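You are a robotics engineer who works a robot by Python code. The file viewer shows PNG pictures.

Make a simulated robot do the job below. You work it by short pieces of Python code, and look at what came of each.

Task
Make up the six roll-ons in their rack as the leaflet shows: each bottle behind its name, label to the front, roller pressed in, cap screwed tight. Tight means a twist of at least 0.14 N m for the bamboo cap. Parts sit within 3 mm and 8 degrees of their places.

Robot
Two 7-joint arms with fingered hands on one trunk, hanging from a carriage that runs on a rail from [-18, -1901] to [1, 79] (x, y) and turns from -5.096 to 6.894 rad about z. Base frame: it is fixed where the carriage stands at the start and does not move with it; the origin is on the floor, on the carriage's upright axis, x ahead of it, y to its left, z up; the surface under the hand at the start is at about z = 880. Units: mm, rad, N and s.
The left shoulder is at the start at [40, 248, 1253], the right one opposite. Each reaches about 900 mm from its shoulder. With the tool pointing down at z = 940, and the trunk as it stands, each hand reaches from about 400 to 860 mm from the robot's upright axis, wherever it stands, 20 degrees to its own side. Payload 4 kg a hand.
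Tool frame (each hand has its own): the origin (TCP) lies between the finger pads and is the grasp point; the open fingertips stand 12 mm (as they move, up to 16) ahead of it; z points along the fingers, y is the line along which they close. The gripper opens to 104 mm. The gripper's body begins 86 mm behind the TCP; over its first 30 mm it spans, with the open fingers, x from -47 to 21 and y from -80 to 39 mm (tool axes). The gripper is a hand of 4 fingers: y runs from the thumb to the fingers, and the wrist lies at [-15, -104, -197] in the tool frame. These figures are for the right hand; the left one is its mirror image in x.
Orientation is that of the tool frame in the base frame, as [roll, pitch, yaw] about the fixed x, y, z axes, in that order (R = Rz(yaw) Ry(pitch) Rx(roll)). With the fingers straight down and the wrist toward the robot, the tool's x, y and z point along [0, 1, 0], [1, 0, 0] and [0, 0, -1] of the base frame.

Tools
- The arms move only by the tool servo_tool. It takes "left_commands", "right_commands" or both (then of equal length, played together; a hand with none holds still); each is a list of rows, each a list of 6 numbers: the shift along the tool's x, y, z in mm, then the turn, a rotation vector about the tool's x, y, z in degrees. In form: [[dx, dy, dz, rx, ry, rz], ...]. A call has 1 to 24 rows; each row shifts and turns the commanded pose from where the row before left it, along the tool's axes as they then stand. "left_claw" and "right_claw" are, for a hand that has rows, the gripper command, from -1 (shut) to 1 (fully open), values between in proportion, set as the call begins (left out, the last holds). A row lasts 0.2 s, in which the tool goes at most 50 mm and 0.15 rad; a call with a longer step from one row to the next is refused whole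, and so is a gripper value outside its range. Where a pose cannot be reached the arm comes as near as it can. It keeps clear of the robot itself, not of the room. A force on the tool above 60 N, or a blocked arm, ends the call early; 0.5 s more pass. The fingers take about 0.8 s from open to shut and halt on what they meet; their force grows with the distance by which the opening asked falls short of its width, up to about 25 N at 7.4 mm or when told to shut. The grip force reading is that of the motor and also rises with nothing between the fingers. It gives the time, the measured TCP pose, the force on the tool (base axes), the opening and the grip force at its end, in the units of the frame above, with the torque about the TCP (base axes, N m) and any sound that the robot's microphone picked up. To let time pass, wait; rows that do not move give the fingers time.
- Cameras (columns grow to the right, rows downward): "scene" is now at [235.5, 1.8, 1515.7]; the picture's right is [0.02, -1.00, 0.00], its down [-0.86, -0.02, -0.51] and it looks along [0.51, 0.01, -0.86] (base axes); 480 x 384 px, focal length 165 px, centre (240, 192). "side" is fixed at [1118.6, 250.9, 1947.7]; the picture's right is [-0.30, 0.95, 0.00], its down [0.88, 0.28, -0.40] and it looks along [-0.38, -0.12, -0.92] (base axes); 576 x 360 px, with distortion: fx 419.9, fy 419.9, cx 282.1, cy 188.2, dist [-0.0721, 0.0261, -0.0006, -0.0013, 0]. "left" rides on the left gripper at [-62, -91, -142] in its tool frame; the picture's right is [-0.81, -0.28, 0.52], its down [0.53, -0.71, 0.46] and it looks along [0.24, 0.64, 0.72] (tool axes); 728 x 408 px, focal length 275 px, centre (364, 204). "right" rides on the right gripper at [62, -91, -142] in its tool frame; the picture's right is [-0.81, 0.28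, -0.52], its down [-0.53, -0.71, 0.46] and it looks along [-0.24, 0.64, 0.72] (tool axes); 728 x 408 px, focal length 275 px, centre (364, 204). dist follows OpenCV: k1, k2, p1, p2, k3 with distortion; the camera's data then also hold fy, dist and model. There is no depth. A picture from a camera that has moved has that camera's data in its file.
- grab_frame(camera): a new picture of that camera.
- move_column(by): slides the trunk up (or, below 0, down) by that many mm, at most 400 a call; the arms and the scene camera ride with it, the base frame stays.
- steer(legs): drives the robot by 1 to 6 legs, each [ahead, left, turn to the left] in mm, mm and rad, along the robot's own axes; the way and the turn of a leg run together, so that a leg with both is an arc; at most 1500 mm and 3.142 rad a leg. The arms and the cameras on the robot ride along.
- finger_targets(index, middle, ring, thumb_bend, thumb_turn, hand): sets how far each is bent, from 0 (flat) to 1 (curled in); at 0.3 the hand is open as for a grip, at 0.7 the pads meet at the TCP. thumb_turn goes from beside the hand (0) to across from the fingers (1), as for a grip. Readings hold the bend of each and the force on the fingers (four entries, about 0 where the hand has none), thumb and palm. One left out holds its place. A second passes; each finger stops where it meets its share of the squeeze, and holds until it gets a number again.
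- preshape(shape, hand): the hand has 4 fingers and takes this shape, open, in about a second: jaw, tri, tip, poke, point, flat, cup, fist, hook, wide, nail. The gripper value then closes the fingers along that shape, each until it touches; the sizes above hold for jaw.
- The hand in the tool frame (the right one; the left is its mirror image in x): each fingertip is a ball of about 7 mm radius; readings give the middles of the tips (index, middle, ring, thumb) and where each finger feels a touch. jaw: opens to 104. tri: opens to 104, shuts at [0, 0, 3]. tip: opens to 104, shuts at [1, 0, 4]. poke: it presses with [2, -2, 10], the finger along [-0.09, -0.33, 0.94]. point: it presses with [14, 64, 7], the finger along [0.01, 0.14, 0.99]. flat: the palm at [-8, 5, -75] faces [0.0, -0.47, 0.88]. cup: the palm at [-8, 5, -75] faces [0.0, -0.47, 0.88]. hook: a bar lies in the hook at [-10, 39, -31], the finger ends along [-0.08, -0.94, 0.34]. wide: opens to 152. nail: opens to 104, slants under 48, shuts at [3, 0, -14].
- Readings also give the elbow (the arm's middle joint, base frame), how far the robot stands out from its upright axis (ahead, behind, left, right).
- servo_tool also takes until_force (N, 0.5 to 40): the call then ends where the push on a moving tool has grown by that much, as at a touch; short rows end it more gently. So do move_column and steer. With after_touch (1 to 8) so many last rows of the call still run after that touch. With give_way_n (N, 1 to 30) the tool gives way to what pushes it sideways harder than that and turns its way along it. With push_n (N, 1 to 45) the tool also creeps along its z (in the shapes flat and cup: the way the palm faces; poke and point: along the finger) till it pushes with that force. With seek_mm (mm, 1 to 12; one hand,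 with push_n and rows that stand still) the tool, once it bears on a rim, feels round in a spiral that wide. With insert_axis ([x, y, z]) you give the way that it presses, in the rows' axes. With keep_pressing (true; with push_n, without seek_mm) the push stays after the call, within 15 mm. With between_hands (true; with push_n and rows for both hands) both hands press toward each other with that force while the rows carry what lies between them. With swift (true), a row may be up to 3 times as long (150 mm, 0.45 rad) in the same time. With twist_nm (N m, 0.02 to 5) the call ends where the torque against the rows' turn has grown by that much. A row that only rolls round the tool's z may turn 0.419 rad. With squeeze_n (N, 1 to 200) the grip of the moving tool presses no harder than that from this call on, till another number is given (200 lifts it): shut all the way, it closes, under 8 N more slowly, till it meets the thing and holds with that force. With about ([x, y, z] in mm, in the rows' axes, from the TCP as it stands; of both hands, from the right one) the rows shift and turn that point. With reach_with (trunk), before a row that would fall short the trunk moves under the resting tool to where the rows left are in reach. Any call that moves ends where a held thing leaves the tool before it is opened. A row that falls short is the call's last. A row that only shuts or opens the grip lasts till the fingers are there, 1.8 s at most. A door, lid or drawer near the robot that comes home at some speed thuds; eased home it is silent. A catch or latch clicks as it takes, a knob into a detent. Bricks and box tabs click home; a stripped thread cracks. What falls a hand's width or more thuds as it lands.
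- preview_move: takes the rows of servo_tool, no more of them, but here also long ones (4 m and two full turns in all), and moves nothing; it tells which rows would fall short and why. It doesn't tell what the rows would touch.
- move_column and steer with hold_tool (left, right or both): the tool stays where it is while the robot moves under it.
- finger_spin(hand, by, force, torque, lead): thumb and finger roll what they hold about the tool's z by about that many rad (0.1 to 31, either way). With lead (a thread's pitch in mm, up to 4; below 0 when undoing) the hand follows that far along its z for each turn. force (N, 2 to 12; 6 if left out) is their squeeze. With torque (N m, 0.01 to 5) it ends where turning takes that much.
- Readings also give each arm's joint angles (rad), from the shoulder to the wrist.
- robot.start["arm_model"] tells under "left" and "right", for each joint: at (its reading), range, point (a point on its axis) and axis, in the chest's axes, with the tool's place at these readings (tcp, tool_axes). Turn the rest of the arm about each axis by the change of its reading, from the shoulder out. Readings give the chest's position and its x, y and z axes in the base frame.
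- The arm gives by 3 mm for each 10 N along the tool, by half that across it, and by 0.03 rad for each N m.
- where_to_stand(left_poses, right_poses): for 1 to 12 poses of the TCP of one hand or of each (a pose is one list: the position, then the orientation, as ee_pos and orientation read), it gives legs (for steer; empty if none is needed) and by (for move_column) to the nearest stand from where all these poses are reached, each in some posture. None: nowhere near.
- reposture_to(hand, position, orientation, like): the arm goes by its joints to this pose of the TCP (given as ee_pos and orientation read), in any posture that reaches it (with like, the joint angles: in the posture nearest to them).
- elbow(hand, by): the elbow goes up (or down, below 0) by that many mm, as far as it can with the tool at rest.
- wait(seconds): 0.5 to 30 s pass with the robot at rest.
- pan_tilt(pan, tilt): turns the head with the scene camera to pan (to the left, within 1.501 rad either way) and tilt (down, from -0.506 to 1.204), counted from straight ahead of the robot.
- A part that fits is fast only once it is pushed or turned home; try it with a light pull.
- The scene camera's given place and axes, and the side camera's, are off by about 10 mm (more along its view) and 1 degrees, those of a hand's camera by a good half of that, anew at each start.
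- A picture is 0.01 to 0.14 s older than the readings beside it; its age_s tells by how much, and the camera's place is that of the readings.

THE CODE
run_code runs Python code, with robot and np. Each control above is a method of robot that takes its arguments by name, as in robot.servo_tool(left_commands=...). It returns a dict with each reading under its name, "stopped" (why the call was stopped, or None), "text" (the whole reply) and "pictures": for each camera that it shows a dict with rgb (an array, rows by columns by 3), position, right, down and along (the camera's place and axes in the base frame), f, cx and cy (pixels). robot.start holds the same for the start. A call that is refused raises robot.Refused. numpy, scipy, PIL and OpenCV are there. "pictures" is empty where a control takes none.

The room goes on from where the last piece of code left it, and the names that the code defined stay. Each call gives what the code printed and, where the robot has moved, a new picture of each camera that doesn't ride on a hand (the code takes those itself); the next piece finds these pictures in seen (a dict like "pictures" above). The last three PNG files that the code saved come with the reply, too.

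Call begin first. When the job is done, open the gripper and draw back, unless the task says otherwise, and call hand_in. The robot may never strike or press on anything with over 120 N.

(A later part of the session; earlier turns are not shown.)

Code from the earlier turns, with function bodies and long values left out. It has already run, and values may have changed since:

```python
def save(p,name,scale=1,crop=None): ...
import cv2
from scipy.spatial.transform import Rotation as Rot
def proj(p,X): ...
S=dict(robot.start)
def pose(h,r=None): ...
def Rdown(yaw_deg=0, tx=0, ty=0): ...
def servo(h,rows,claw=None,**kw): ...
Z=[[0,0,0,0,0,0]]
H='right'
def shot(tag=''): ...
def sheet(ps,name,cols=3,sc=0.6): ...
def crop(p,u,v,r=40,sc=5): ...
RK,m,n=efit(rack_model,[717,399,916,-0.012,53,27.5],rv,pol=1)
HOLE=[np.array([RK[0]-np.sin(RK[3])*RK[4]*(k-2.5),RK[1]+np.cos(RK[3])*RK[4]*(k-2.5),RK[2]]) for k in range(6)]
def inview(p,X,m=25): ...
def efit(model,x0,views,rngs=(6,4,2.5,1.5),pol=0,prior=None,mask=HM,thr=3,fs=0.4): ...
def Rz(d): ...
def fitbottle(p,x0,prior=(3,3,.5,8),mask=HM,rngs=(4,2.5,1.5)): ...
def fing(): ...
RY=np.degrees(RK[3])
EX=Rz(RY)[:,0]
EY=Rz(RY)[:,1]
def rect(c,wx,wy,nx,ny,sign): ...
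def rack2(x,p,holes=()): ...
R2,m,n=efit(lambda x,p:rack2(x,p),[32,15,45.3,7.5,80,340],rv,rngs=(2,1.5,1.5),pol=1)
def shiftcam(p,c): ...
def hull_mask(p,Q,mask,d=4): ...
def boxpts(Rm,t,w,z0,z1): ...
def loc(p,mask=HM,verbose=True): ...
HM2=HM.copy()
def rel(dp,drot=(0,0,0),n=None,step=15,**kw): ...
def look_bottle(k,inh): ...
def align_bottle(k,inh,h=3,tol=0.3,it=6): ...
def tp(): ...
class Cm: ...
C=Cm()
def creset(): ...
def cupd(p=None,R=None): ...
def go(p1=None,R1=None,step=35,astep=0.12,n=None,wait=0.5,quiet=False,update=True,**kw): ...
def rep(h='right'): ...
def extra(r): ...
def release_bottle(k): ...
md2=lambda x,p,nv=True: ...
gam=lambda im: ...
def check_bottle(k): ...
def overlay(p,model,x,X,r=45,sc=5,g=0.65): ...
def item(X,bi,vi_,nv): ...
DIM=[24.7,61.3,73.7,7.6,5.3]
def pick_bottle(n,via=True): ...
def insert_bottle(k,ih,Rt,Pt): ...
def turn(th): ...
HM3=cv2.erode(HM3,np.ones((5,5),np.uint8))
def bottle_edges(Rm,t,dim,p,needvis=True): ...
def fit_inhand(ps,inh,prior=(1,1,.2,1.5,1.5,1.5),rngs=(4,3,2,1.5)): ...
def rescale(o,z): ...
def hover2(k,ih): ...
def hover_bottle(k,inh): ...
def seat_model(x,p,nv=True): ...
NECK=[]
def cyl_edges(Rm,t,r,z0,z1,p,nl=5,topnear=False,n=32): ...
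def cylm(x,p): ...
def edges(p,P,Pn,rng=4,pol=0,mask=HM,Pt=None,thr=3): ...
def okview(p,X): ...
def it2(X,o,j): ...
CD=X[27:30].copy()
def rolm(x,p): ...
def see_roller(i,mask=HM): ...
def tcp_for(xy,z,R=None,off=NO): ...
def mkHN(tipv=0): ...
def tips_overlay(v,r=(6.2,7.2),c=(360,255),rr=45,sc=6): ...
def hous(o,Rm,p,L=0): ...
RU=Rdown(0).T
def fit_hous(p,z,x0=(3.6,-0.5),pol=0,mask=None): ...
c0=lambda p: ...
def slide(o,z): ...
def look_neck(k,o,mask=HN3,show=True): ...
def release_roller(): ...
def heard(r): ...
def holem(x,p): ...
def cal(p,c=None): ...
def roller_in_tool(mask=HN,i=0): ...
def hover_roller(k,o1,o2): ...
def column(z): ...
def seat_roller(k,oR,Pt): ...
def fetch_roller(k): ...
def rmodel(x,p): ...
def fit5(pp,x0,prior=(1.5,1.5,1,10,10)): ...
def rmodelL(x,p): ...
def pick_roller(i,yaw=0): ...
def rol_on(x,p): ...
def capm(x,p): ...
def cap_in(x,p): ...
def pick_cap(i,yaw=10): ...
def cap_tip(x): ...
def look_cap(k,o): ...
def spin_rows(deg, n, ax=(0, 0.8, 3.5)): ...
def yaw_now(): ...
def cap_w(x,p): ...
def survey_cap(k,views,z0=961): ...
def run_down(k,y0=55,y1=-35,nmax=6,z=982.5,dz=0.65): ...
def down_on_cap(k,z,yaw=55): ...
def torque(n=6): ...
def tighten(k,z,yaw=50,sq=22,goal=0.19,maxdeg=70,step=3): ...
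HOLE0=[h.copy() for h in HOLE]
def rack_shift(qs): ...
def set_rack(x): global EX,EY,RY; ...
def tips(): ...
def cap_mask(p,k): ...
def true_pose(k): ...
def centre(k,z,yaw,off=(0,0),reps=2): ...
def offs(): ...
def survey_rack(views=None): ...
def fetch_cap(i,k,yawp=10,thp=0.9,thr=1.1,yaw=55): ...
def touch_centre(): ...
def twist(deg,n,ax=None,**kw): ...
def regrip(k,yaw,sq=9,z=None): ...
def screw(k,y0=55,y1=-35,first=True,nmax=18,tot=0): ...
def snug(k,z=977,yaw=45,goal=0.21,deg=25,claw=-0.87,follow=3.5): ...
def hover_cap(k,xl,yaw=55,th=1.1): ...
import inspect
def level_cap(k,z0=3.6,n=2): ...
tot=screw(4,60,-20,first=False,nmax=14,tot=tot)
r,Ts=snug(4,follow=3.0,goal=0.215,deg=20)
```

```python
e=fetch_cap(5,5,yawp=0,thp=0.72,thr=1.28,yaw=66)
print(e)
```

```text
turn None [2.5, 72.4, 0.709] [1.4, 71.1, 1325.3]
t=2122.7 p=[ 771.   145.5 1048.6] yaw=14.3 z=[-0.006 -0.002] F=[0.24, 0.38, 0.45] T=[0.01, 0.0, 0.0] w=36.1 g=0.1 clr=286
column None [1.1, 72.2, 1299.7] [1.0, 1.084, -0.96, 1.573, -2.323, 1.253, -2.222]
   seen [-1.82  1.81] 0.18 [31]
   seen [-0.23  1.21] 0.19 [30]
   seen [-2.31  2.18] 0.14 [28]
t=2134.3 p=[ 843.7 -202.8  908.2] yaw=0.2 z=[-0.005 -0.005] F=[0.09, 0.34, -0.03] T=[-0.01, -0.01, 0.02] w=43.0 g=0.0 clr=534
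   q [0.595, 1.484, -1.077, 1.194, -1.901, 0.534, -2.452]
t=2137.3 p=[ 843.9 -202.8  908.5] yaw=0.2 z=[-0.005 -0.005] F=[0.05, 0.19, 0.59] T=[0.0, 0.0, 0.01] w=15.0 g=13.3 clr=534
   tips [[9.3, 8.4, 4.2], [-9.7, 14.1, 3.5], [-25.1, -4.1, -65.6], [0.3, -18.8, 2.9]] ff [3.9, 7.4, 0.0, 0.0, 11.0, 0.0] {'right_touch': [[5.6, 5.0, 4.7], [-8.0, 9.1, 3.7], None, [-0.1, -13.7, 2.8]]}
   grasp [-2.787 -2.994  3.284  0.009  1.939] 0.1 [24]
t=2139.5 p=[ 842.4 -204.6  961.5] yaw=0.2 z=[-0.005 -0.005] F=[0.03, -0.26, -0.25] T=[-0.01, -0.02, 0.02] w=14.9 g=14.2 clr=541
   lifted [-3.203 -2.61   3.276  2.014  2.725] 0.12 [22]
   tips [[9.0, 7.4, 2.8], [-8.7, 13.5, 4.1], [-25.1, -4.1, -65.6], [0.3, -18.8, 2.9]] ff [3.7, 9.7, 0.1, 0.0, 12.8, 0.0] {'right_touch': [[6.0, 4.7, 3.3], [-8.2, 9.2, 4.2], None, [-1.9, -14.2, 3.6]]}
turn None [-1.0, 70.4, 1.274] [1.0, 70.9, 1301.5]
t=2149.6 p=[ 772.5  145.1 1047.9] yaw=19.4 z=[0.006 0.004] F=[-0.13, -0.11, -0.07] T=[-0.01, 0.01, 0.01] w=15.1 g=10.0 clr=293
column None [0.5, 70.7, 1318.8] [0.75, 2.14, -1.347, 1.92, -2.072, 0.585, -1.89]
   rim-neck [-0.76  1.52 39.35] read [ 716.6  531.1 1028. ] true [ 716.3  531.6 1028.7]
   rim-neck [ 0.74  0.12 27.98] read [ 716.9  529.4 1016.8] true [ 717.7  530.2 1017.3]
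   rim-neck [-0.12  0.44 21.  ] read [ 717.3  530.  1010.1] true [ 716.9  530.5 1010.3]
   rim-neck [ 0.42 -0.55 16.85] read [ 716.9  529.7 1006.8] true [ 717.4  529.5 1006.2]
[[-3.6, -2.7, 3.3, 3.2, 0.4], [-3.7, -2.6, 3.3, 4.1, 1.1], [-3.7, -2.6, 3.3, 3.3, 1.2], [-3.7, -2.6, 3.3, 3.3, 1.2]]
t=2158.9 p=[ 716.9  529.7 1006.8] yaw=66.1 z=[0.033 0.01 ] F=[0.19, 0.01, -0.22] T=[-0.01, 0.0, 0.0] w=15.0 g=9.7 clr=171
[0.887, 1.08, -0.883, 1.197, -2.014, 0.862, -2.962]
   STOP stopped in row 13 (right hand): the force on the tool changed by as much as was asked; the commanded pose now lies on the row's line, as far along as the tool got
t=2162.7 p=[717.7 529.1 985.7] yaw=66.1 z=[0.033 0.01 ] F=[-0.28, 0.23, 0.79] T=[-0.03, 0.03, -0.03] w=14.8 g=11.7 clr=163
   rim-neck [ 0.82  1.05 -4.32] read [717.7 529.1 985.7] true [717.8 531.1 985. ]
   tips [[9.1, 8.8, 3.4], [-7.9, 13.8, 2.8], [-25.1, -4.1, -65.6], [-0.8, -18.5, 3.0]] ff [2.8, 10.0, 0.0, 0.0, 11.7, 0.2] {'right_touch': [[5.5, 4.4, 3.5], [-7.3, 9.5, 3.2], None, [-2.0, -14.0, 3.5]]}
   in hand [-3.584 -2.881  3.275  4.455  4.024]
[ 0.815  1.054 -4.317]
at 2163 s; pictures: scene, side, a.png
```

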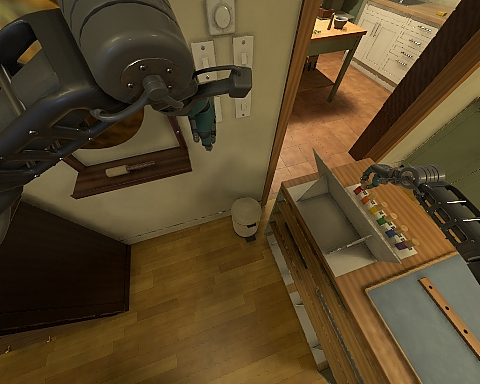

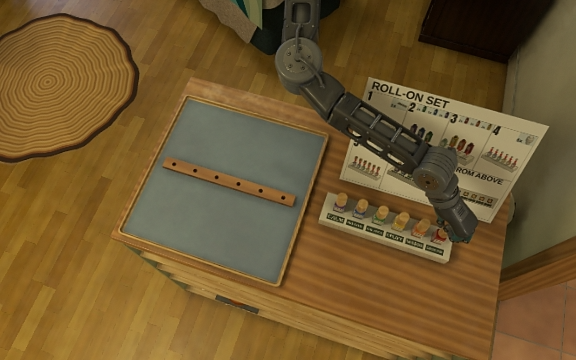

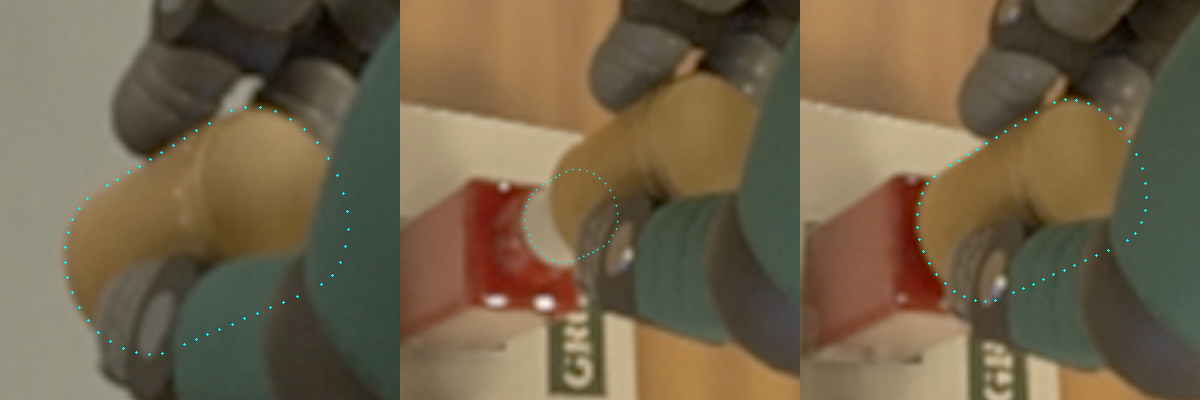

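```python
def level_cap(k,x0,n=2):
    for t in range(n+1):
        pp=cal(shot('n'));x2=efit(cap_in,x0,[pp],rngs=(3,2,1.5),prior=[1.5,1.5,.1,4,4],mask=HM3)[0]
        e,q=look_cap(k,x2[:3]);tilt=Rot.from_matrix(q['tR']@Rot.from_rotvec(np.radians([x2[3],x2[4],0])).as_matrix()@RU).apply([0,0,1.]);print('   in hand',x2,'tilt',np.degrees(tilt[:2]).round(1))
        if np.linalg.norm(e[:2])<0.9 or t==n: break
        go(C.p+[-0.7*e[0],-0.7*e[1],1.0],quiet=True,update=False);go(C.p+[0,0,-5],step=1.5,until_force=2,quiet=True)
    return overlay(pp,cap_in,x2,pose(H)[0]+[0,0,-15],50,5)
im=level_cap(5,[-3.5,-2.8,3.3,3,2],1);save(im,'a.png');rep();fing();print(touch_centre(),offs())
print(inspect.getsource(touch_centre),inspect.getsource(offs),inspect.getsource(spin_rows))
```

```text
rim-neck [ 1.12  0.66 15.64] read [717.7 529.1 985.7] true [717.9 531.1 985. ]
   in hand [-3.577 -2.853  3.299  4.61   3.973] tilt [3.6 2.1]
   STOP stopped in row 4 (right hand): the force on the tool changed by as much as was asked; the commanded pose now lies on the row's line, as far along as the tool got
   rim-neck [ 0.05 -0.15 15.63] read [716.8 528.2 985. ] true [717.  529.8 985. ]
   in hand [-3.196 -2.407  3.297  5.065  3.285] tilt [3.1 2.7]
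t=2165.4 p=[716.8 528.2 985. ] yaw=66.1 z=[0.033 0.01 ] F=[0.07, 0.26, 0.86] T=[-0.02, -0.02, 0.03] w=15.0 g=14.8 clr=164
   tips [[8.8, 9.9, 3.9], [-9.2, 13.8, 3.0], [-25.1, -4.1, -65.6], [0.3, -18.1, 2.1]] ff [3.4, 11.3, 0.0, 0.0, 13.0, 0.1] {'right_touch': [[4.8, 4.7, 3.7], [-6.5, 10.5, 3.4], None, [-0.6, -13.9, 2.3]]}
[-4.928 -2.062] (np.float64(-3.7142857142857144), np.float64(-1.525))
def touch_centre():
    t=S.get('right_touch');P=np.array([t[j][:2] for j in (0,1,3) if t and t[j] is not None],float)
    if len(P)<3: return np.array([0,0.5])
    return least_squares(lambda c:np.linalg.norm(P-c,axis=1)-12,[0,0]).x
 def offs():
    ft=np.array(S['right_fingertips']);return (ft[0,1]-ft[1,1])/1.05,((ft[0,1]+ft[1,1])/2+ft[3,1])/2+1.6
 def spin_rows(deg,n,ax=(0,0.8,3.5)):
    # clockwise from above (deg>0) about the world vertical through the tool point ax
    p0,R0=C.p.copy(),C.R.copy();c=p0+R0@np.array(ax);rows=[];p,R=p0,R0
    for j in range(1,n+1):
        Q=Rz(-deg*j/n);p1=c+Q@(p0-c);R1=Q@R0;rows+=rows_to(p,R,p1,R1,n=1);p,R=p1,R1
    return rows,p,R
at 2165 s; pictures: scene, side, a.png
```

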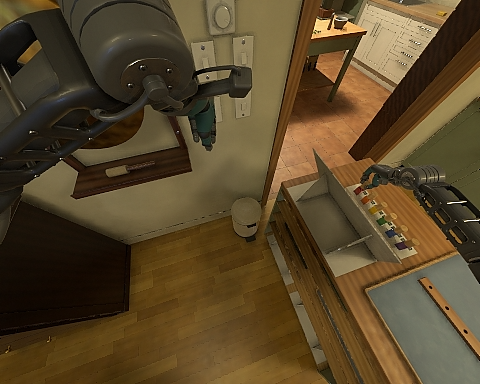

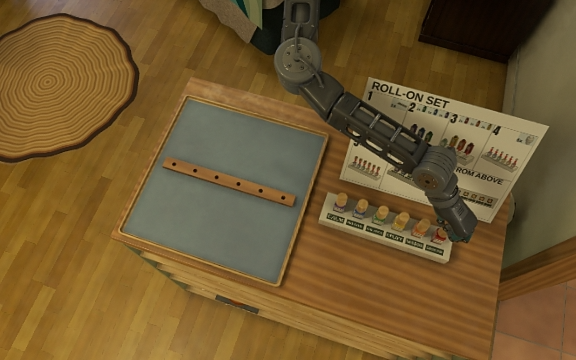

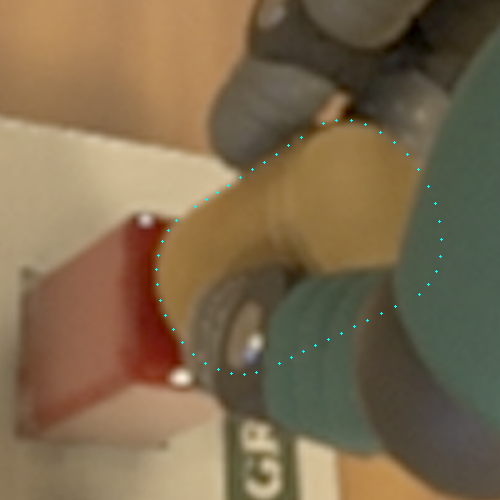

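```python
servo(H,Z*2,-0.84,squeeze_n=9);fing()
y0=yaw_now();r=twist(60,12,ax=(-3.6,-2.3,3.5),push_n=2.5,twist_nm=0.08);tot=y0-yaw_now();fing()
if not r['stopped']:
    tot=screw(5,66,-2,first=False,nmax=2,tot=tot)
print(tot)
p=cal(shot('n'));save(crop(p,pose(H)[0]+[0,0,-15],70,4) if False else overlay(p,cap_w,[*NECK[5][:2],961,0,0],NECK[5],60,5),'a.png')
```

```text
tips [[8.8, 9.9, 3.9], [-10.4, 14.5, 3.9], [-25.1, -4.1, -65.6], [0.5, -18.9, 3.3]] ff [2.4, 7.9, 0.1, 0.1, 9.3, 0.0] {'right_touch': [[5.1, 4.7, 4.0], [-9.1, 9.5, 3.7], None, [-1.6, -13.4, 3.4]]}
   turn 66->5.8 p=[720.7 528.3 984.2] T=[-0.03, 0.0, 0.04] F=[0.1, 0.9, 1.1] w=15.1 dx=-4.9 clr=110  
   tips [[8.5, 9.0, 3.1], [-9.4, 14.1, 4.6], [-25.1, -4.1, -65.6], [0.5, -18.9, 3.3]] ff [2.3, 7.9, 0.0, 0.0, 8.7, 0.1] {'right_touch': [[4.9, 5.2, 4.6], [-7.6, 10.1, 3.9], None, [-2.4, -14.3, 3.3]]}
   turn 66->-1.9 p=[720.5 526.3 983.3] T=[-0.01, 0.0, -0.01] F=[0.9, 0.5, 1.2] w=17.1 dx=-3.0 clr=106  
   turn 66->-2.2 p=[721.7 527.  981. ] T=[0.04, 0.04, 0.02] F=[-0.6, 1.5, 1.3] w=17.3 dx=-2.7 clr=111  
turned 196
196.26409633697955
at 2190 s; pictures: scene, side, a.png
```

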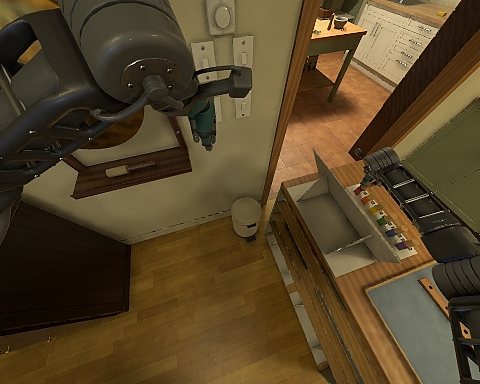

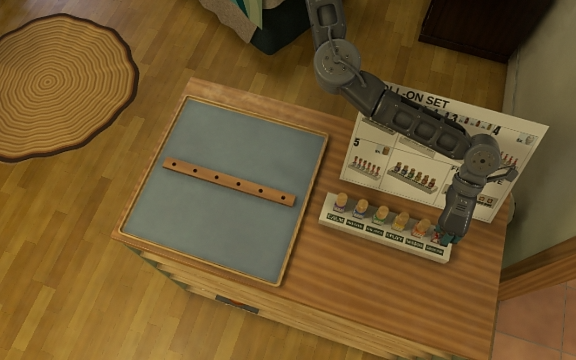

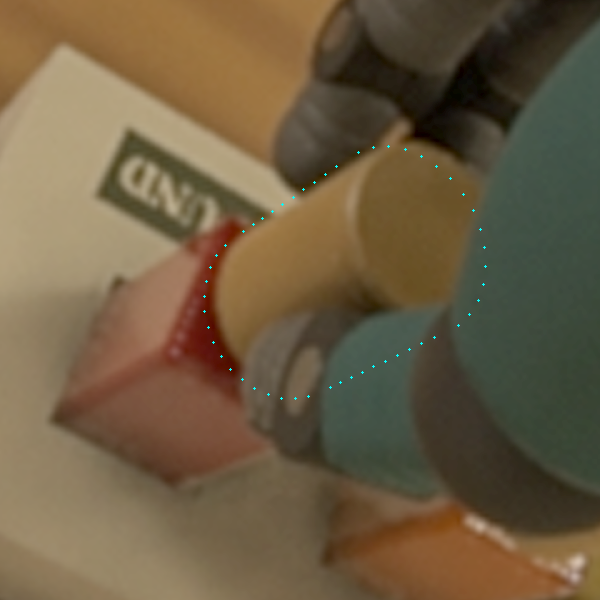

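```python
tot=screw(5,66,1,first=False,nmax=7,tot=tot)
print(tot)
```

```text
turn 66->1.0 p=[720.9 526.1 981.1] T=[-0.02, -0.01, 0.01] F=[-0.2, 0.7, 1.3] w=16.2 dx=-2.2 clr=114  
   turn 66->0.9 p=[718.1 526.4 981.2] T=[-0.01, -0.03, 0.01] F=[0.9, 1.6, 2.7] w=15.2 dx=-1.7 clr=113  
   turn 66->1.2 p=[719.6 525.6 981.2] T=[0.05, -0.01, 0.04] F=[1.2, 0.4, 1.4] w=16.4 dx=-2.7 clr=120  
   turn 66->1.2 p=[718.8 526.1 979.9] T=[-0.03, -0.01, -0.02] F=[-0.1, 0.1, 2.1] w=16.9 dx=-2.5 clr=118  
   turn 66->0.9 p=[720.4 527.1 980. ] T=[0.0, 0.01, 0.03] F=[0.5, -0.5, 0.8] w=15.4 dx=-0.8 clr=121  
   turn 66->1.0 p=[719.5 528.7 977.7] T=[-0.03, 0.0, 0.03] F=[1.3, 0.8, 2.1] w=16.1 dx=-3.1 clr=116  
   turn 66->0.9 p=[720.3 528.3 978.2] T=[0.01, 0.0, 0.03] F=[-0.4, 0.5, 1.5] w=16.9 dx=-3.5 clr=123  
turned 651
651.1867958350881
at 2258 s; pictures: scene, side
```

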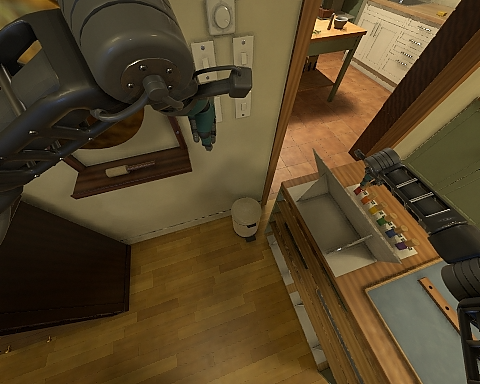

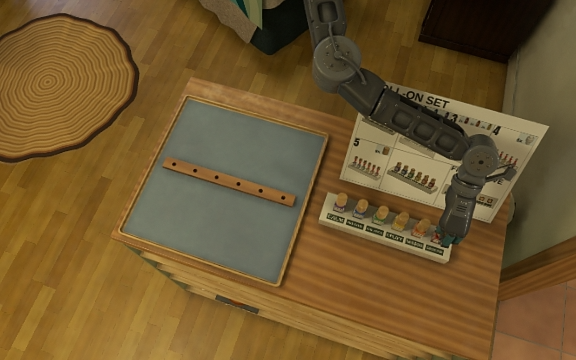

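```python
tot=screw(5,66,1,first=False,nmax=9,tot=tot)
print(tot)
```

```text
turn 66->0.9 p=[719.2 525.  979.4] T=[0.02, -0.01, 0.03] F=[0.6, 0.3, 1.9] w=16.2 dx=-2.5 clr=121  
   turn 66->1.0 p=[719.7 528.5 979.4] T=[-0.05, -0.03, 0.05] F=[-1.3, -0.5, 2.2] w=16.0 dx=-2.2 clr=122  
   turn 66->1.1 p=[720.1 528.6 975.4] T=[0.06, 0.0, 0.0] F=[-0.4, 0.6, 2.2] w=18.1 dx=-3.0 clr=123  
   turn 66->0.8 p=[721.  525.3 978.6] T=[-0.03, 0.01, 0.03] F=[0.1, 0.2, 0.4] w=18.0 dx=-1.0 clr=125  
   turn 66->1.3 p=[721.5 527.7 976.2] T=[0.01, 0.07, 0.02] F=[-1.3, 0.2, 0.9] w=16.6 dx=-1.4 clr=124  
   turn 66->0.9 p=[721.1 527.7 974.7] T=[-0.02, 0.03, 0.0] F=[-0.5, 0.2, 2.4] w=18.4 dx=-2.0 clr=122  
   turn 66->1.0 p=[718.7 525.8 976.1] T=[0.0, -0.02, 0.05] F=[0.0, 1.3, 1.4] w=16.5 dx=-2.3 clr=124  
   turn 66->42.2 p=[718.7 526.  976.1] T=[0.01, -0.04, 0.08] F=[-0.6, 2.6, 1.2] w=17.5 dx=-4.1 clr=159  the torque grew by the amount asked; th 
turned 1130
1129.9905866500242
at 2334 s; pictures: scene, side
```

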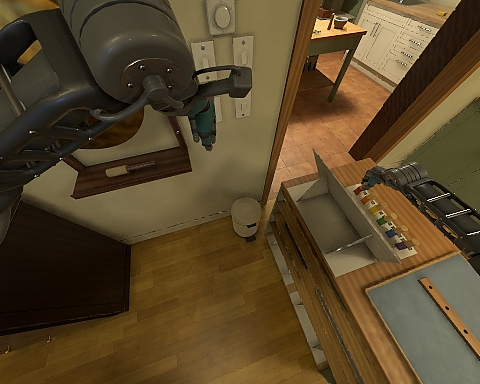

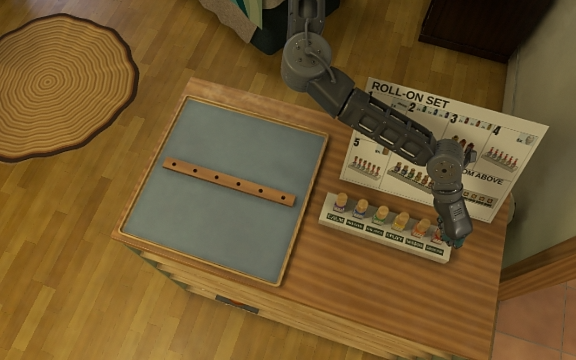

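```python
r,Ts=snug(5,yaw=50,follow=3.0,goal=0.21)
print(Ts)
```

```text
off [-2.7 -0.7] [-1.9 -0.5] [719.  525.2 977. ] [0.0, 0.3, 0.3]
   off [ 1.4 -0.5] [ 2.5 -0.1] [721.8 524.2 977. ] [-0.3, -0.3, 0.2]
   off [0.9 0.8] [1.1 1.8] [719.9 524.4 976.9] [0.8, 0.3, 0.5]
   turned 24.8 T0=-0.01 F=[-2.7, 0.3, 0.5] dx=-0.7 None [] tips [8.4, 14.9, 3.6] [-10.2, 15.6, 4.4] [-1.9, -14.8, 3.1] ff [11.3, 8.9, 0.0, 0.0, 19.5]
      Tz [0.16, 0.2, 0.21] [-0.6, 0.1, 0.6] tips [9.8, 15.4, 2.8] [-8.7, 15.8, 2.7] [-1.5, -15.0, 2.8] ff [12.0, 9.8, 0.0, 0.1, 20.0]
[0.16, 0.2, 0.21]
at 2359 s; pictures: scene, side
```

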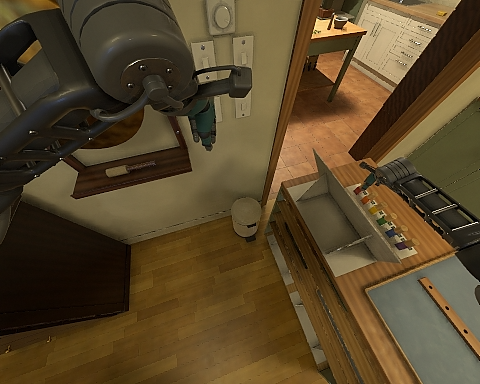

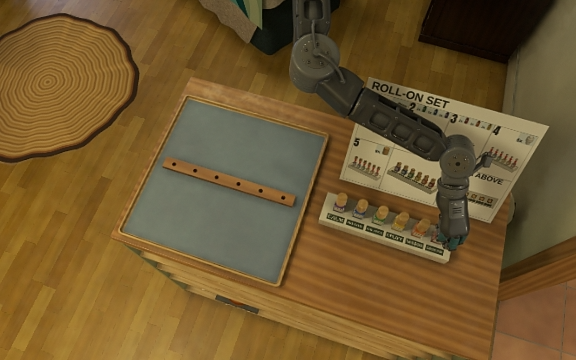

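```python
r,Ts=snug(5,yaw=50,follow=3.0,goal=0.2,deg=24)
print(Ts)
go(C.p+[0,0,58],step=12); servo(H,Z*2,-0.3)
qs=survey_rack([([760,470,1035],15),([760,430,1035],5),([770,360,1035],5),([770,300,1035],10),([740,260,1040],35),([707,237,1035],10)])
sheet([q['rgb'] for q in qs],'a.png',2,3)
```

```text
off [0.9 1.6] [-1.   1.9] [718.8 524.7 976. ] [-0.1, 0.0, 0.4]
   turned 23.9 T0=0.11 F=[-0.2, 1.0, -0.2] dx=-1.7 None [] tips [8.5, 15.0, 3.3] [-8.8, 16.8, 4.4] [-3.2, -14.8, 1.7] ff [10.3, 10.1, 0.0, 0.0, 17.6]
      Tz [0.17, 0.2, 0.18] [-1.6, 1.0, 0.6] tips [8.5, 15.0, 3.3] [-8.0, 16.2, 3.3] [-1.5, -15.4, 2.7] ff [11.3, 9.5, 0.1, 0.0, 18.8]
[0.17, 0.2, 0.18]
t=2371.1 p=[ 721.3  524.9 1034.1] yaw=25.9 z=[-0.001 -0.005] F=[-0.02, -0.02, -0.12] T=[0.0, -0.01, 0.0] w=32.9 g=0.0 clr=170
rack shift [-0.047 -0.025  0.016] 0.41 [94, 119, 152, 147, 83, 67]
total [-3.738 -0.82   0.   ] [-1.046 -0.869  0.   ]
at 2381 s; pictures: scene, side
```

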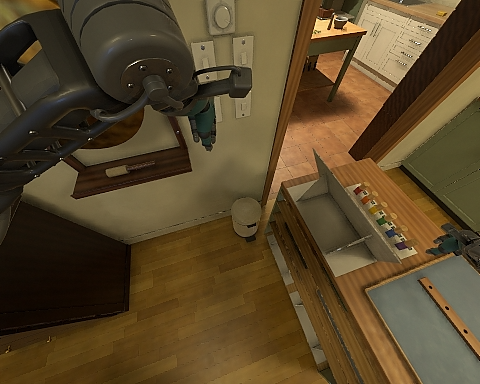

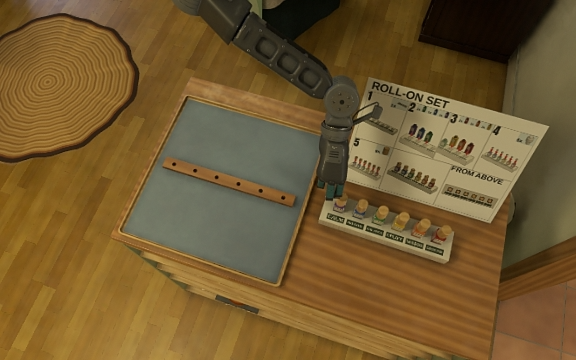

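```python
print(HOLE,RK,RY)
sheet([q['rgb'] for q in qs],'b.png',2,1)
```

```text
[array([713.308, 266.723, 916.09 ]), array([714.522, 318.681, 916.09 ]), array([715.737, 370.638, 916.09 ]), array([716.952, 422.596, 916.09 ]), array([718.166, 474.553, 916.09 ]), array([719.381, 526.511, 916.09 ])] [716.344 396.617 916.09   -0.023  51.972  27.065] -1.3391824621319994
at 2381 s; pictures: b.png
```

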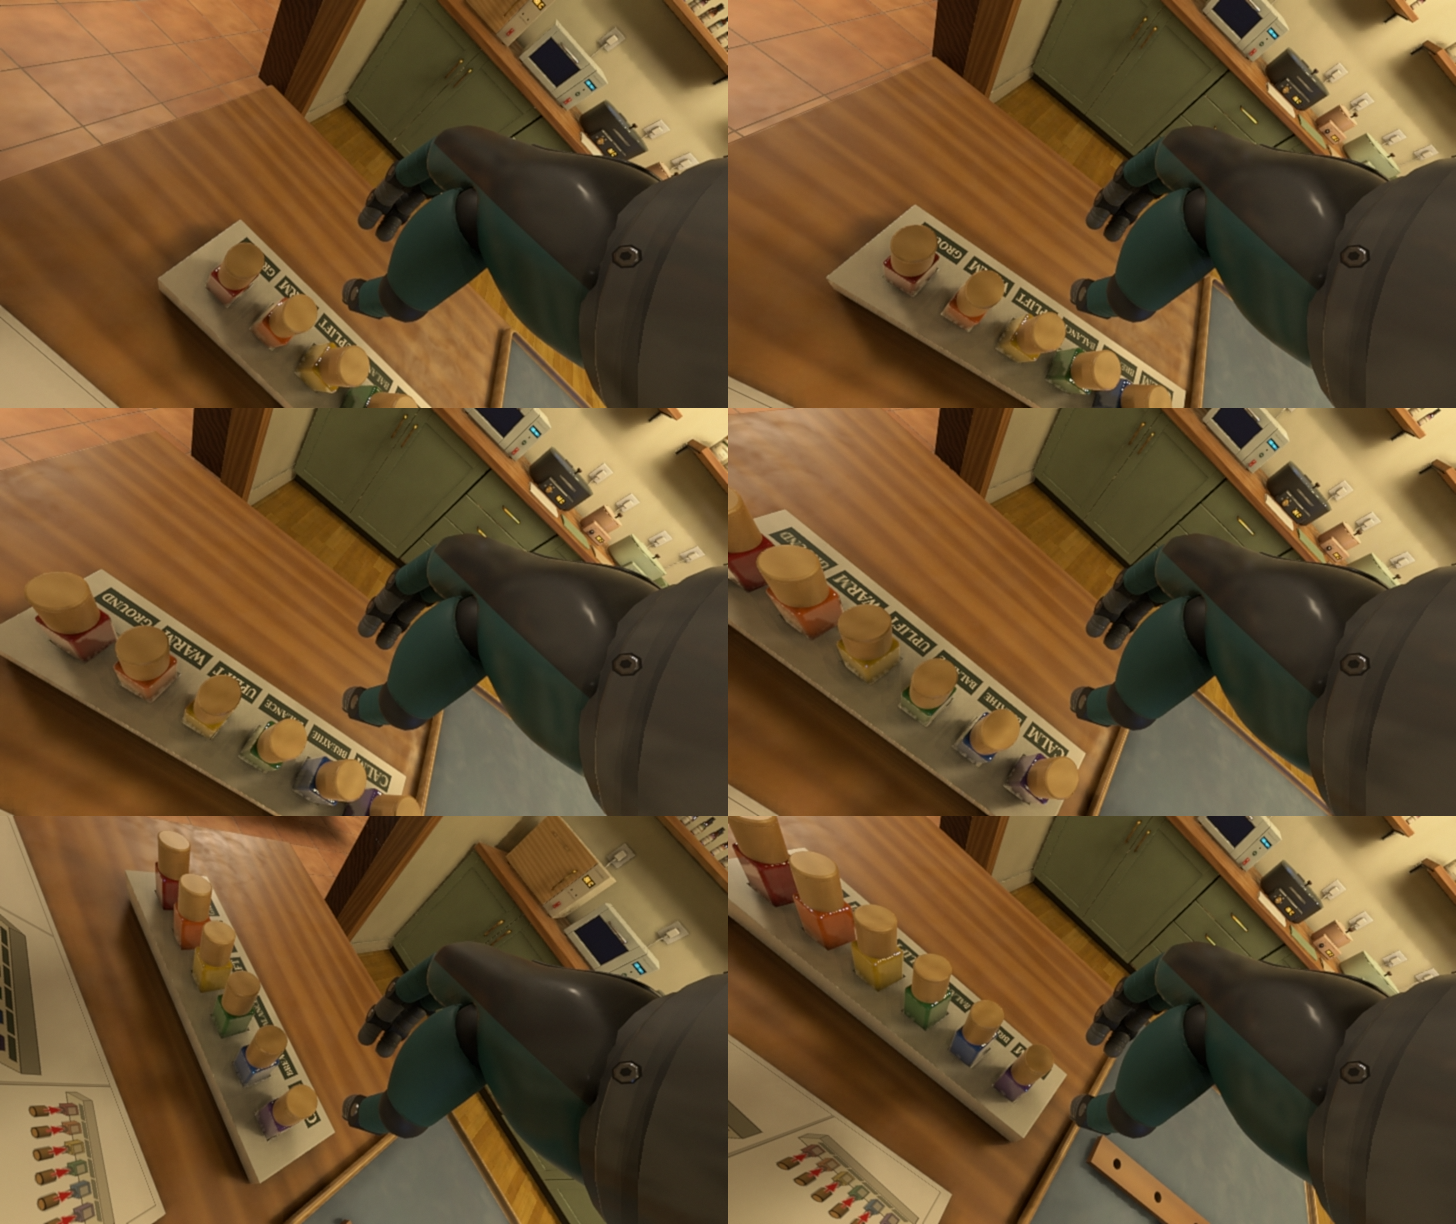

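```python
print(DIM,CD)
VW=[([707,200,1030],10),([730,250,1025],0),([740,300,1025],10),([770,330,1020],-5),([740,360,1025],15),([770,400,1020],5),([745,440,1025],15),([775,470,1025],15),([750,500,1030],30)]
def views(VW):
    out=[]
    for P,yw in VW:
        go(P,Rdown(yw),quiet=True);out.append(loc(cal(shot('c')),HM2,False))
    return out
Q=views(VW)
def fit_bottles(Q,ks=range(6),show=True):
    res={};ims=[]
    for k in ks:
        X=np.r_[HOLE[k][:2],940]
        vs=[q for q in Q if inview(q,X,35) and np.linalg.norm(q['position']-X)<300]
        out=[]
        for y0 in (-5,0):
            x,m,n=efit(seat_model,[*HOLE[k][:2],892.4,RY+y0],vs,rngs=(3,2,1.5),prior=[2,2,2,8],mask=HM2)
            out.append(x)
            print(k,'xy',np.round(x[:2]-HOLE[k][:2],2),'z',round(x[2]-916.09,2),'yaw',round(x[3]-RY,2),round(m,2),sum(n),len(vs))
        res[k]=np.mean(out,0)
        vs.sort(key=lambda q:np.linalg.norm(q['position']-X))
        ims+=[overlay(q,seat_model,res[k],X,40,5) for q in (vs[0],vs[-1])]
    if show: sheet(ims,'a.png',4,1)
    return res
BF=fit_bottles(Q)
```

```text
[24.7, 61.3, 73.7, 7.6, 5.3] [ 12.24  885.722 917.138]
0 xy [ 0.74 -0.04] z -22.05 yaw -5.38 0.24 72 3
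0 xy [0.06 0.4 ] z -19.67 yaw 1.58 0.3 80 3
1 xy [0.04 0.44] z -21.49 yaw -1.45 0.4 142 5
1 xy [-0.01  0.5 ] z -21.12 yaw -1.32 0.41 142 5
2 xy [-0.06  0.71] z -19.96 yaw -3.28 0.36 146 7
2 xy [-0.04  0.39] z -20.31 yaw 0.23 0.34 130 7
3 xy [-0.31  0.08] z -19.04 yaw -2.82 0.33 138 6
3 xy [-0.34  0.13] z -19.36 yaw -3.19 0.29 136 6
4 xy [-0.45  0.11] z -21.77 yaw -3.9 0.42 164 7
4 xy [-0.46  0.13] z -21.45 yaw -3.46 0.42 164 7
5 xy [-0.83 -0.56] z -21.0 yaw 0.69 0.33 113 5
5 xy [-0.83 -0.54] z -20.98 yaw 0.67 0.34 118 5
at 2393 s; pictures: scene, side, a.png
```

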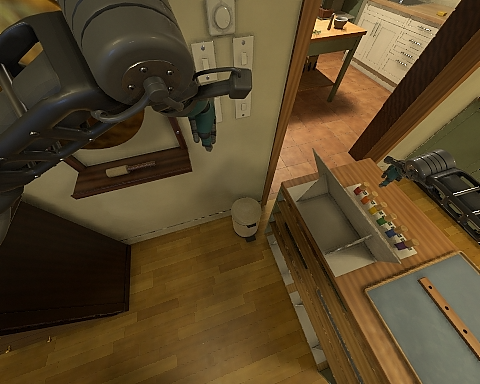

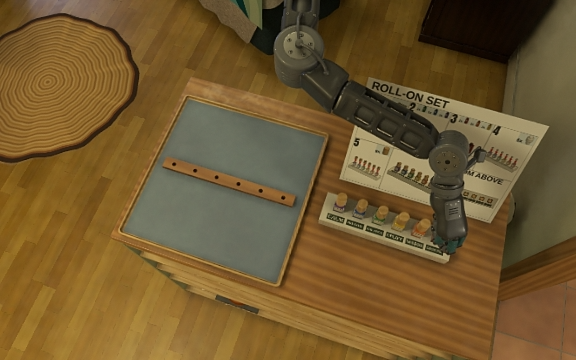

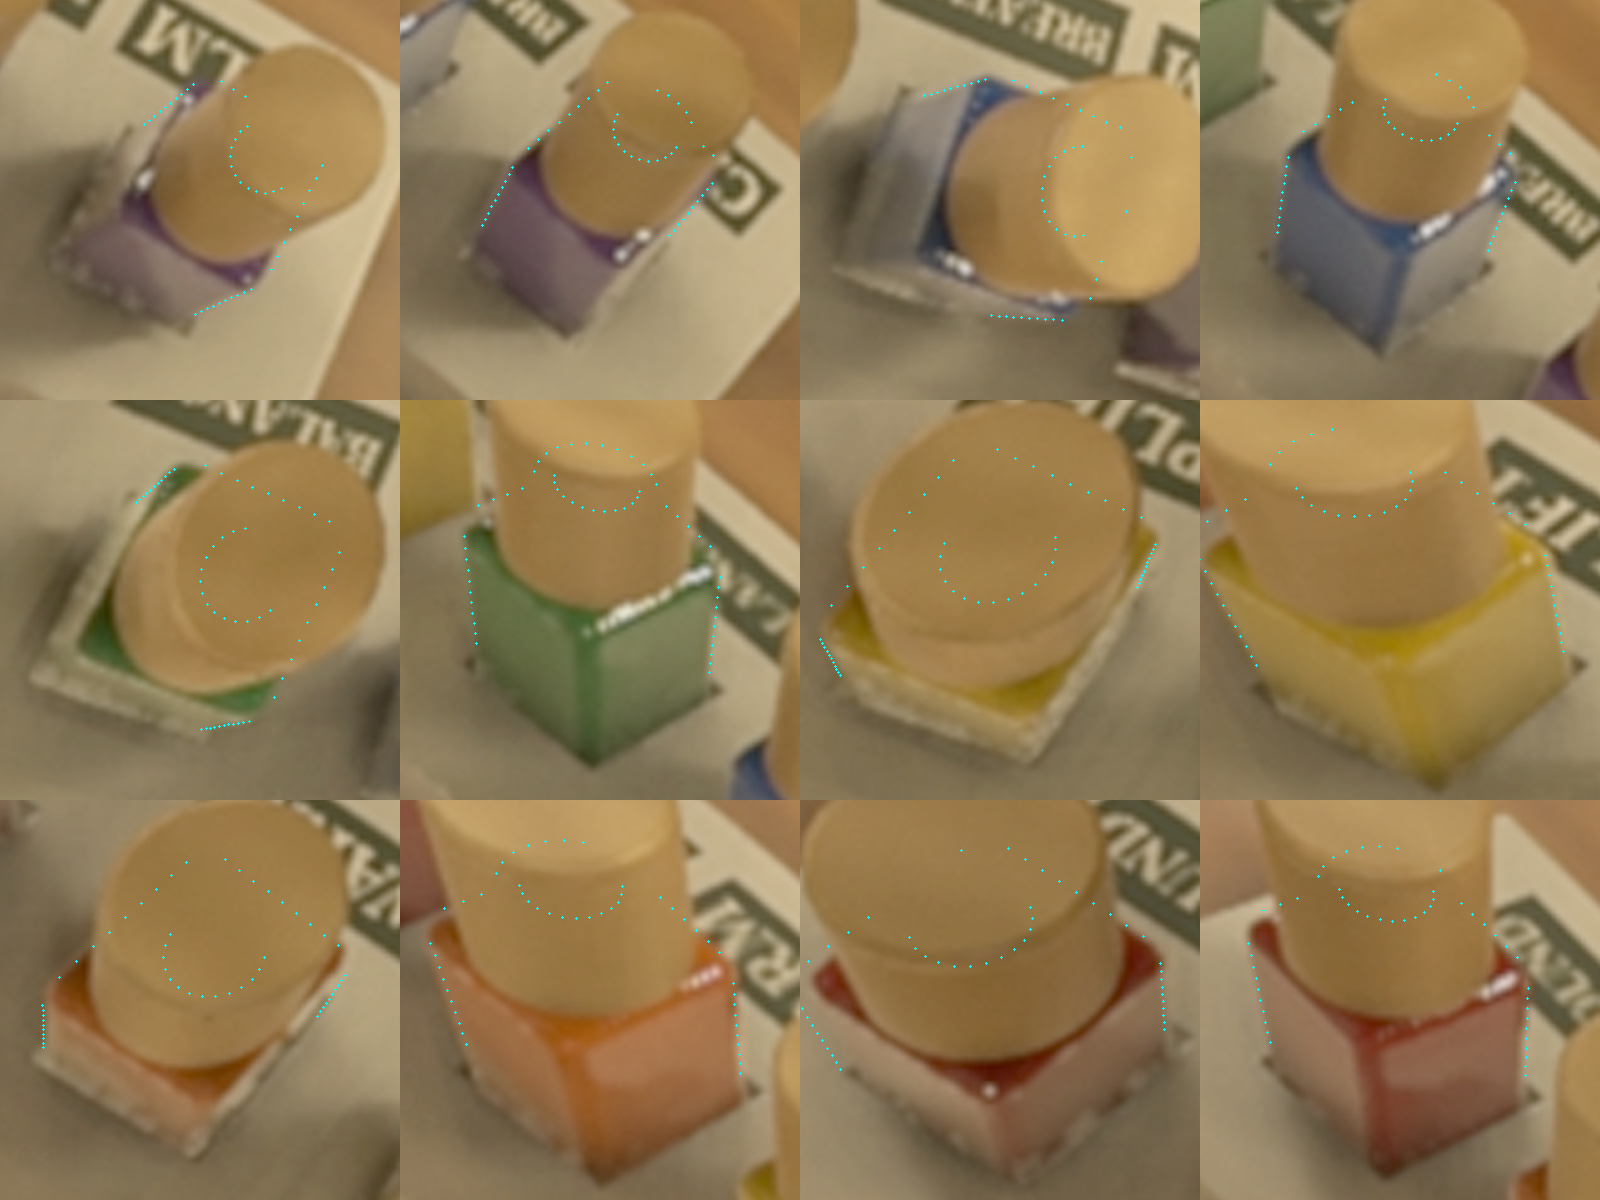

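```python
def ortho_k(q,k,z,r=24,sc=8):
    a=(np.arange(2*r*sc)+.5)/sc-r;B,A=np.meshgrid(a,a)
    P=np.r_[HOLE[k][:2],z]+A.reshape(-1,1)*EX+B.reshape(-1,1)*EY
    uv=proj(q,P).reshape(*A.shape,2).astype(np.float32)
    im=cv2.remap(q['rgb'],uv[...,0],uv[...,1],cv2.INTER_CUBIC);return (255*(im/255.)**0.7).astype(np.uint8)
ims=[]
for k in range(6):
    X=np.r_[HOLE[k][:2],953]
    vs=[q for q in Q+qs if inview(q,X,30)]
    vs.sort(key=lambda q:np.linalg.norm((q['position']-X)[:2]))
    for q in vs[:2]:
        im=ortho_k(q,k,953.2)
        for c in (-12.4,12.4):
            t=int((c+24)*8)
            for s in range(0,384,8):
                im[t,s:s+2]=(0,255,255);im[s:s+2,t]=(0,255,255)
        ims.append(im)
sheet(ims,'a.png',4,1)
for k in range(6):
    X=np.r_[HOLE[k][:2],970];vs=[q for q in Q if inview(q,X,35) and np.linalg.norm(q['position']-X)<300]
    x,m,n=efit(cap_w,[*NECK[k][:2],955.5,0,0],vs,rngs=(4,3,2,1.5),prior=[3,3,4,.5,.5],mask=HM2);print('cap',k,x[:2]-HOLE[k][:2],x[2:],round(m,2),n)
```

```text
cap 0 [-0.701  0.631] [955.683  -0.022   0.984] 0.17 [43, 39, 19]
cap 1 [-0.749  0.636] [954.996  -0.177   1.944] 0.28 [45, 42, 44, 37, 32]
cap 2 [-0.489  0.474] [954.945  -0.163   1.465] 0.31 [40, 41, 43, 41, 46, 17, 41]
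cap 3 [-1.411 -1.204] [955.807  -2.95    3.104] 0.35 [37, 40, 32, 34, 37, 23, 22]
cap 4 [-0.479  0.185] [954.816  -0.33    1.578] 0.25 [36, 34, 45, 33, 46, 35, 33]
cap 5 [-1.128 -1.058] [955.494  -1.847   1.048] 0.28 [42, 43, 19, 43, 31, 44]
at 2393 s; pictures: a.png
```

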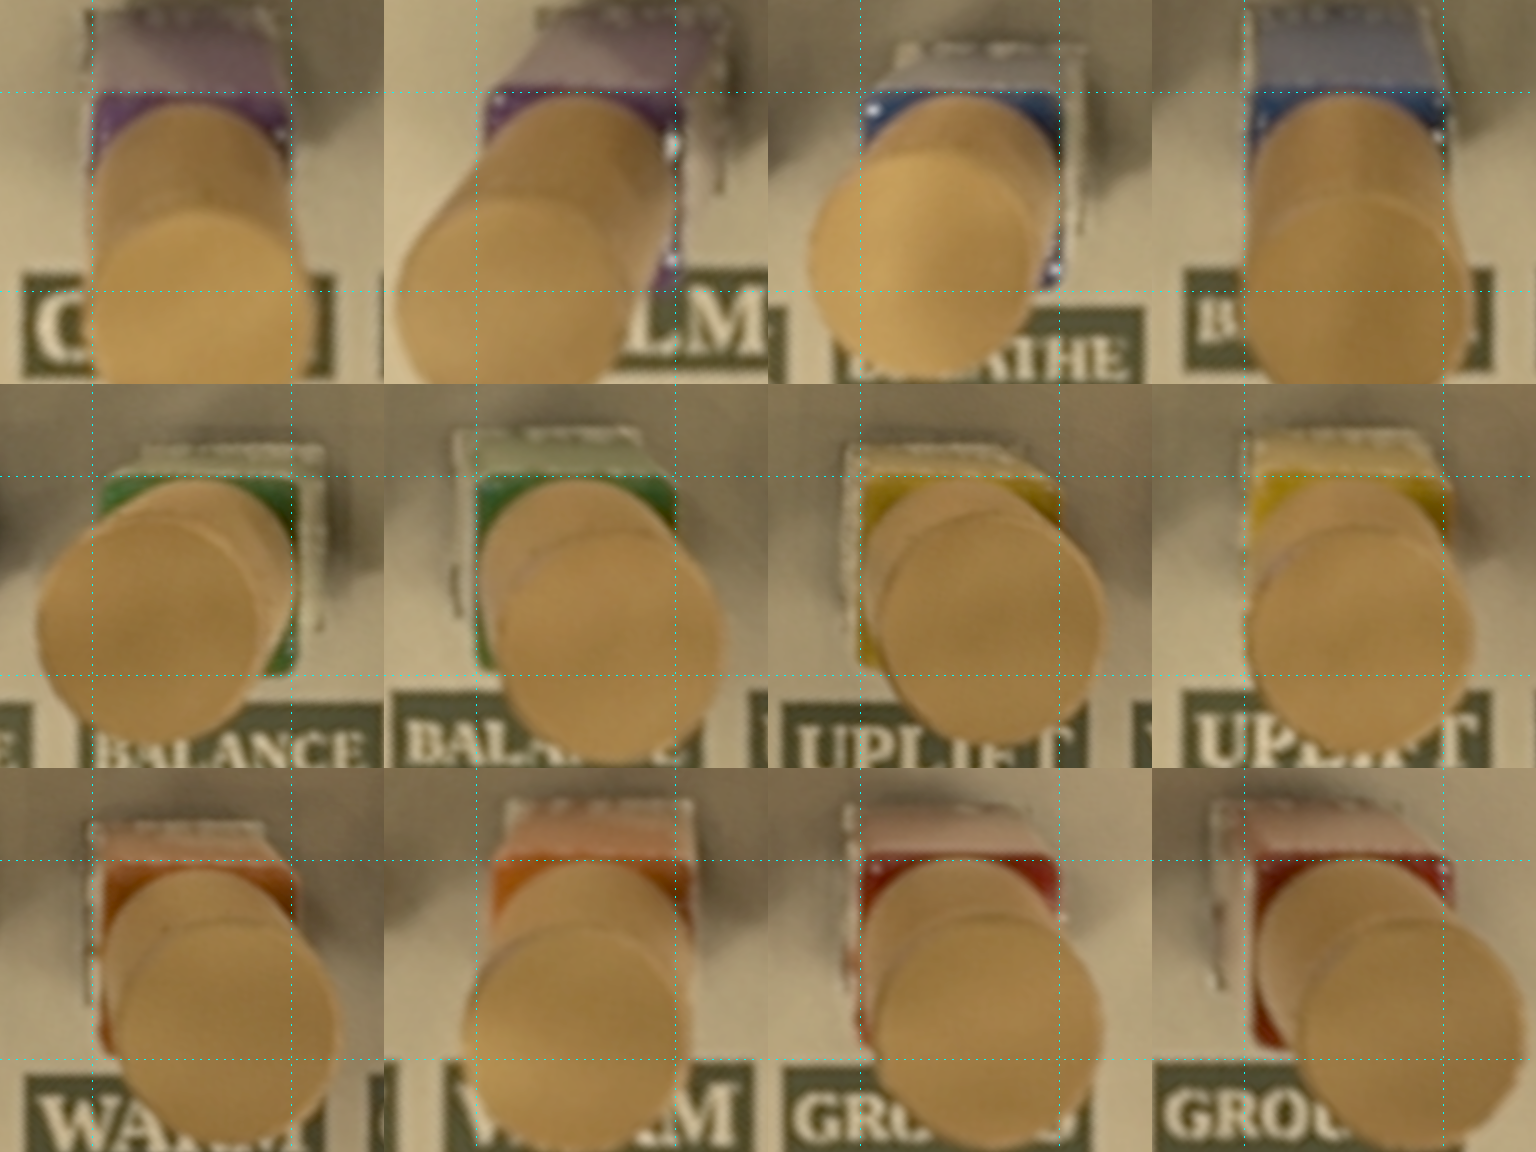

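```python
print(R2)
P0,N0,T0,_=rack2(R2,None,())
L=(P0-RK[:3])@Rz(RY);print(L.min(0),L.max(0))
print(np.array(HOLE)-np.array(HOLE0))
```

```text
[ 32.19   15.205  45.344   8.001  79.882 339.934]
[ -31.94  -169.967    0.   ] [ 47.941 169.967   0.   ]
[[-3.738 -0.82   0.   ]
 [-3.2   -0.83   0.   ]
 [-2.661 -0.84   0.   ]
 [-2.123 -0.849  0.   ]
 [-1.585 -0.859  0.   ]
 [-1.046 -0.869  0.   ]]
at 2393 s; pictures: none, as the robot has not moved
```

```python
go([750,400,1045],Rdown(15),quiet=True);go([745,230,1045],Rdown(10),quiet=True)
turn(1.0);column(1300)
servo(H,Z*4,0.9,squeeze_n=5);fing()
ft=np.array(S['right_fingertips']);TH=ft[3].copy()
Rn=Rot.from_euler('x',15,degrees=True).as_matrix()@Rdown(5)
print(Rn@[0,0,1.])
BACK=RK[:3]+EX*(-31.94)+EY*(-157);print(BACK)
tipP=np.r_[BACK[0]-7-7,BACK[1],908]
PN=tipP-Rn@TH;print('tcp',PN,[np.round(PN+Rn@f,1) for f in ft])
go(PN+[0,-25,120],Rn);print(S['right_joint angles'])
go(PN+[0,-6,35],Rn);print(S['right_joint angles'])
p=cal(shot('c'));save(p['rgb'],'a.png')
```

```text
turn None [-0.2, 71.8, 1.0] [0.3, 71.4, 1323.6]
t=2399.8 p=[ 743.5  231.3 1043.7] yaw=10.1 z=[ 0.001 -0.001] F=[0.28, 0.04, 0.13] T=[0.01, -0.01, 0.02] w=37.8 g=0.0 clr=221
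column None [0.3, 70.1, 1302.2] [1.011, 1.41, -1.112, 1.778, -2.295, 1.279, -1.845]
   tips [[7.8, 56.3, 3.1], [-8.2, 56.5, 4.5], [-25.3, -7.4, -55.9], [0.2, -57.0, 2.2]] ff [0.1, 0.0, 0.0, 0.0, 0.1, 0.0] {}
[ 0.     0.259 -0.966]
[680.744 240.406 916.09 ]
tcp [723.544 244.443 911.359] [array([779. , 257.5, 911.6]), array([780.5, 242.5, 906.2]), array([718.4, 205. , 958.7]), array([666.7, 240.4, 908. ])]
t=2404.5 p=[ 723.9  220.4 1032. ] yaw=4.7 z=[0.001 0.258] F=[-0.22, 0.31, 0.19] T=[-0.03, 0.03, 0.03] w=95.7 g=0.1 clr=213
[0.915, 1.585, -1.15, 1.932, -2.33, 1.007, -1.504]
t=2406.0 p=[722.3 237.4 946.2] yaw=4.6 z=[0.002 0.257] F=[0.08, 0.28, 0.14] T=[0.01, 0.01, -0.01] w=95.7 g=0.0 clr=188
[0.81, 1.442, -1.215, 1.813, -2.519, 0.922, -1.365]
at 2406 s; pictures: scene, side, a.png
```

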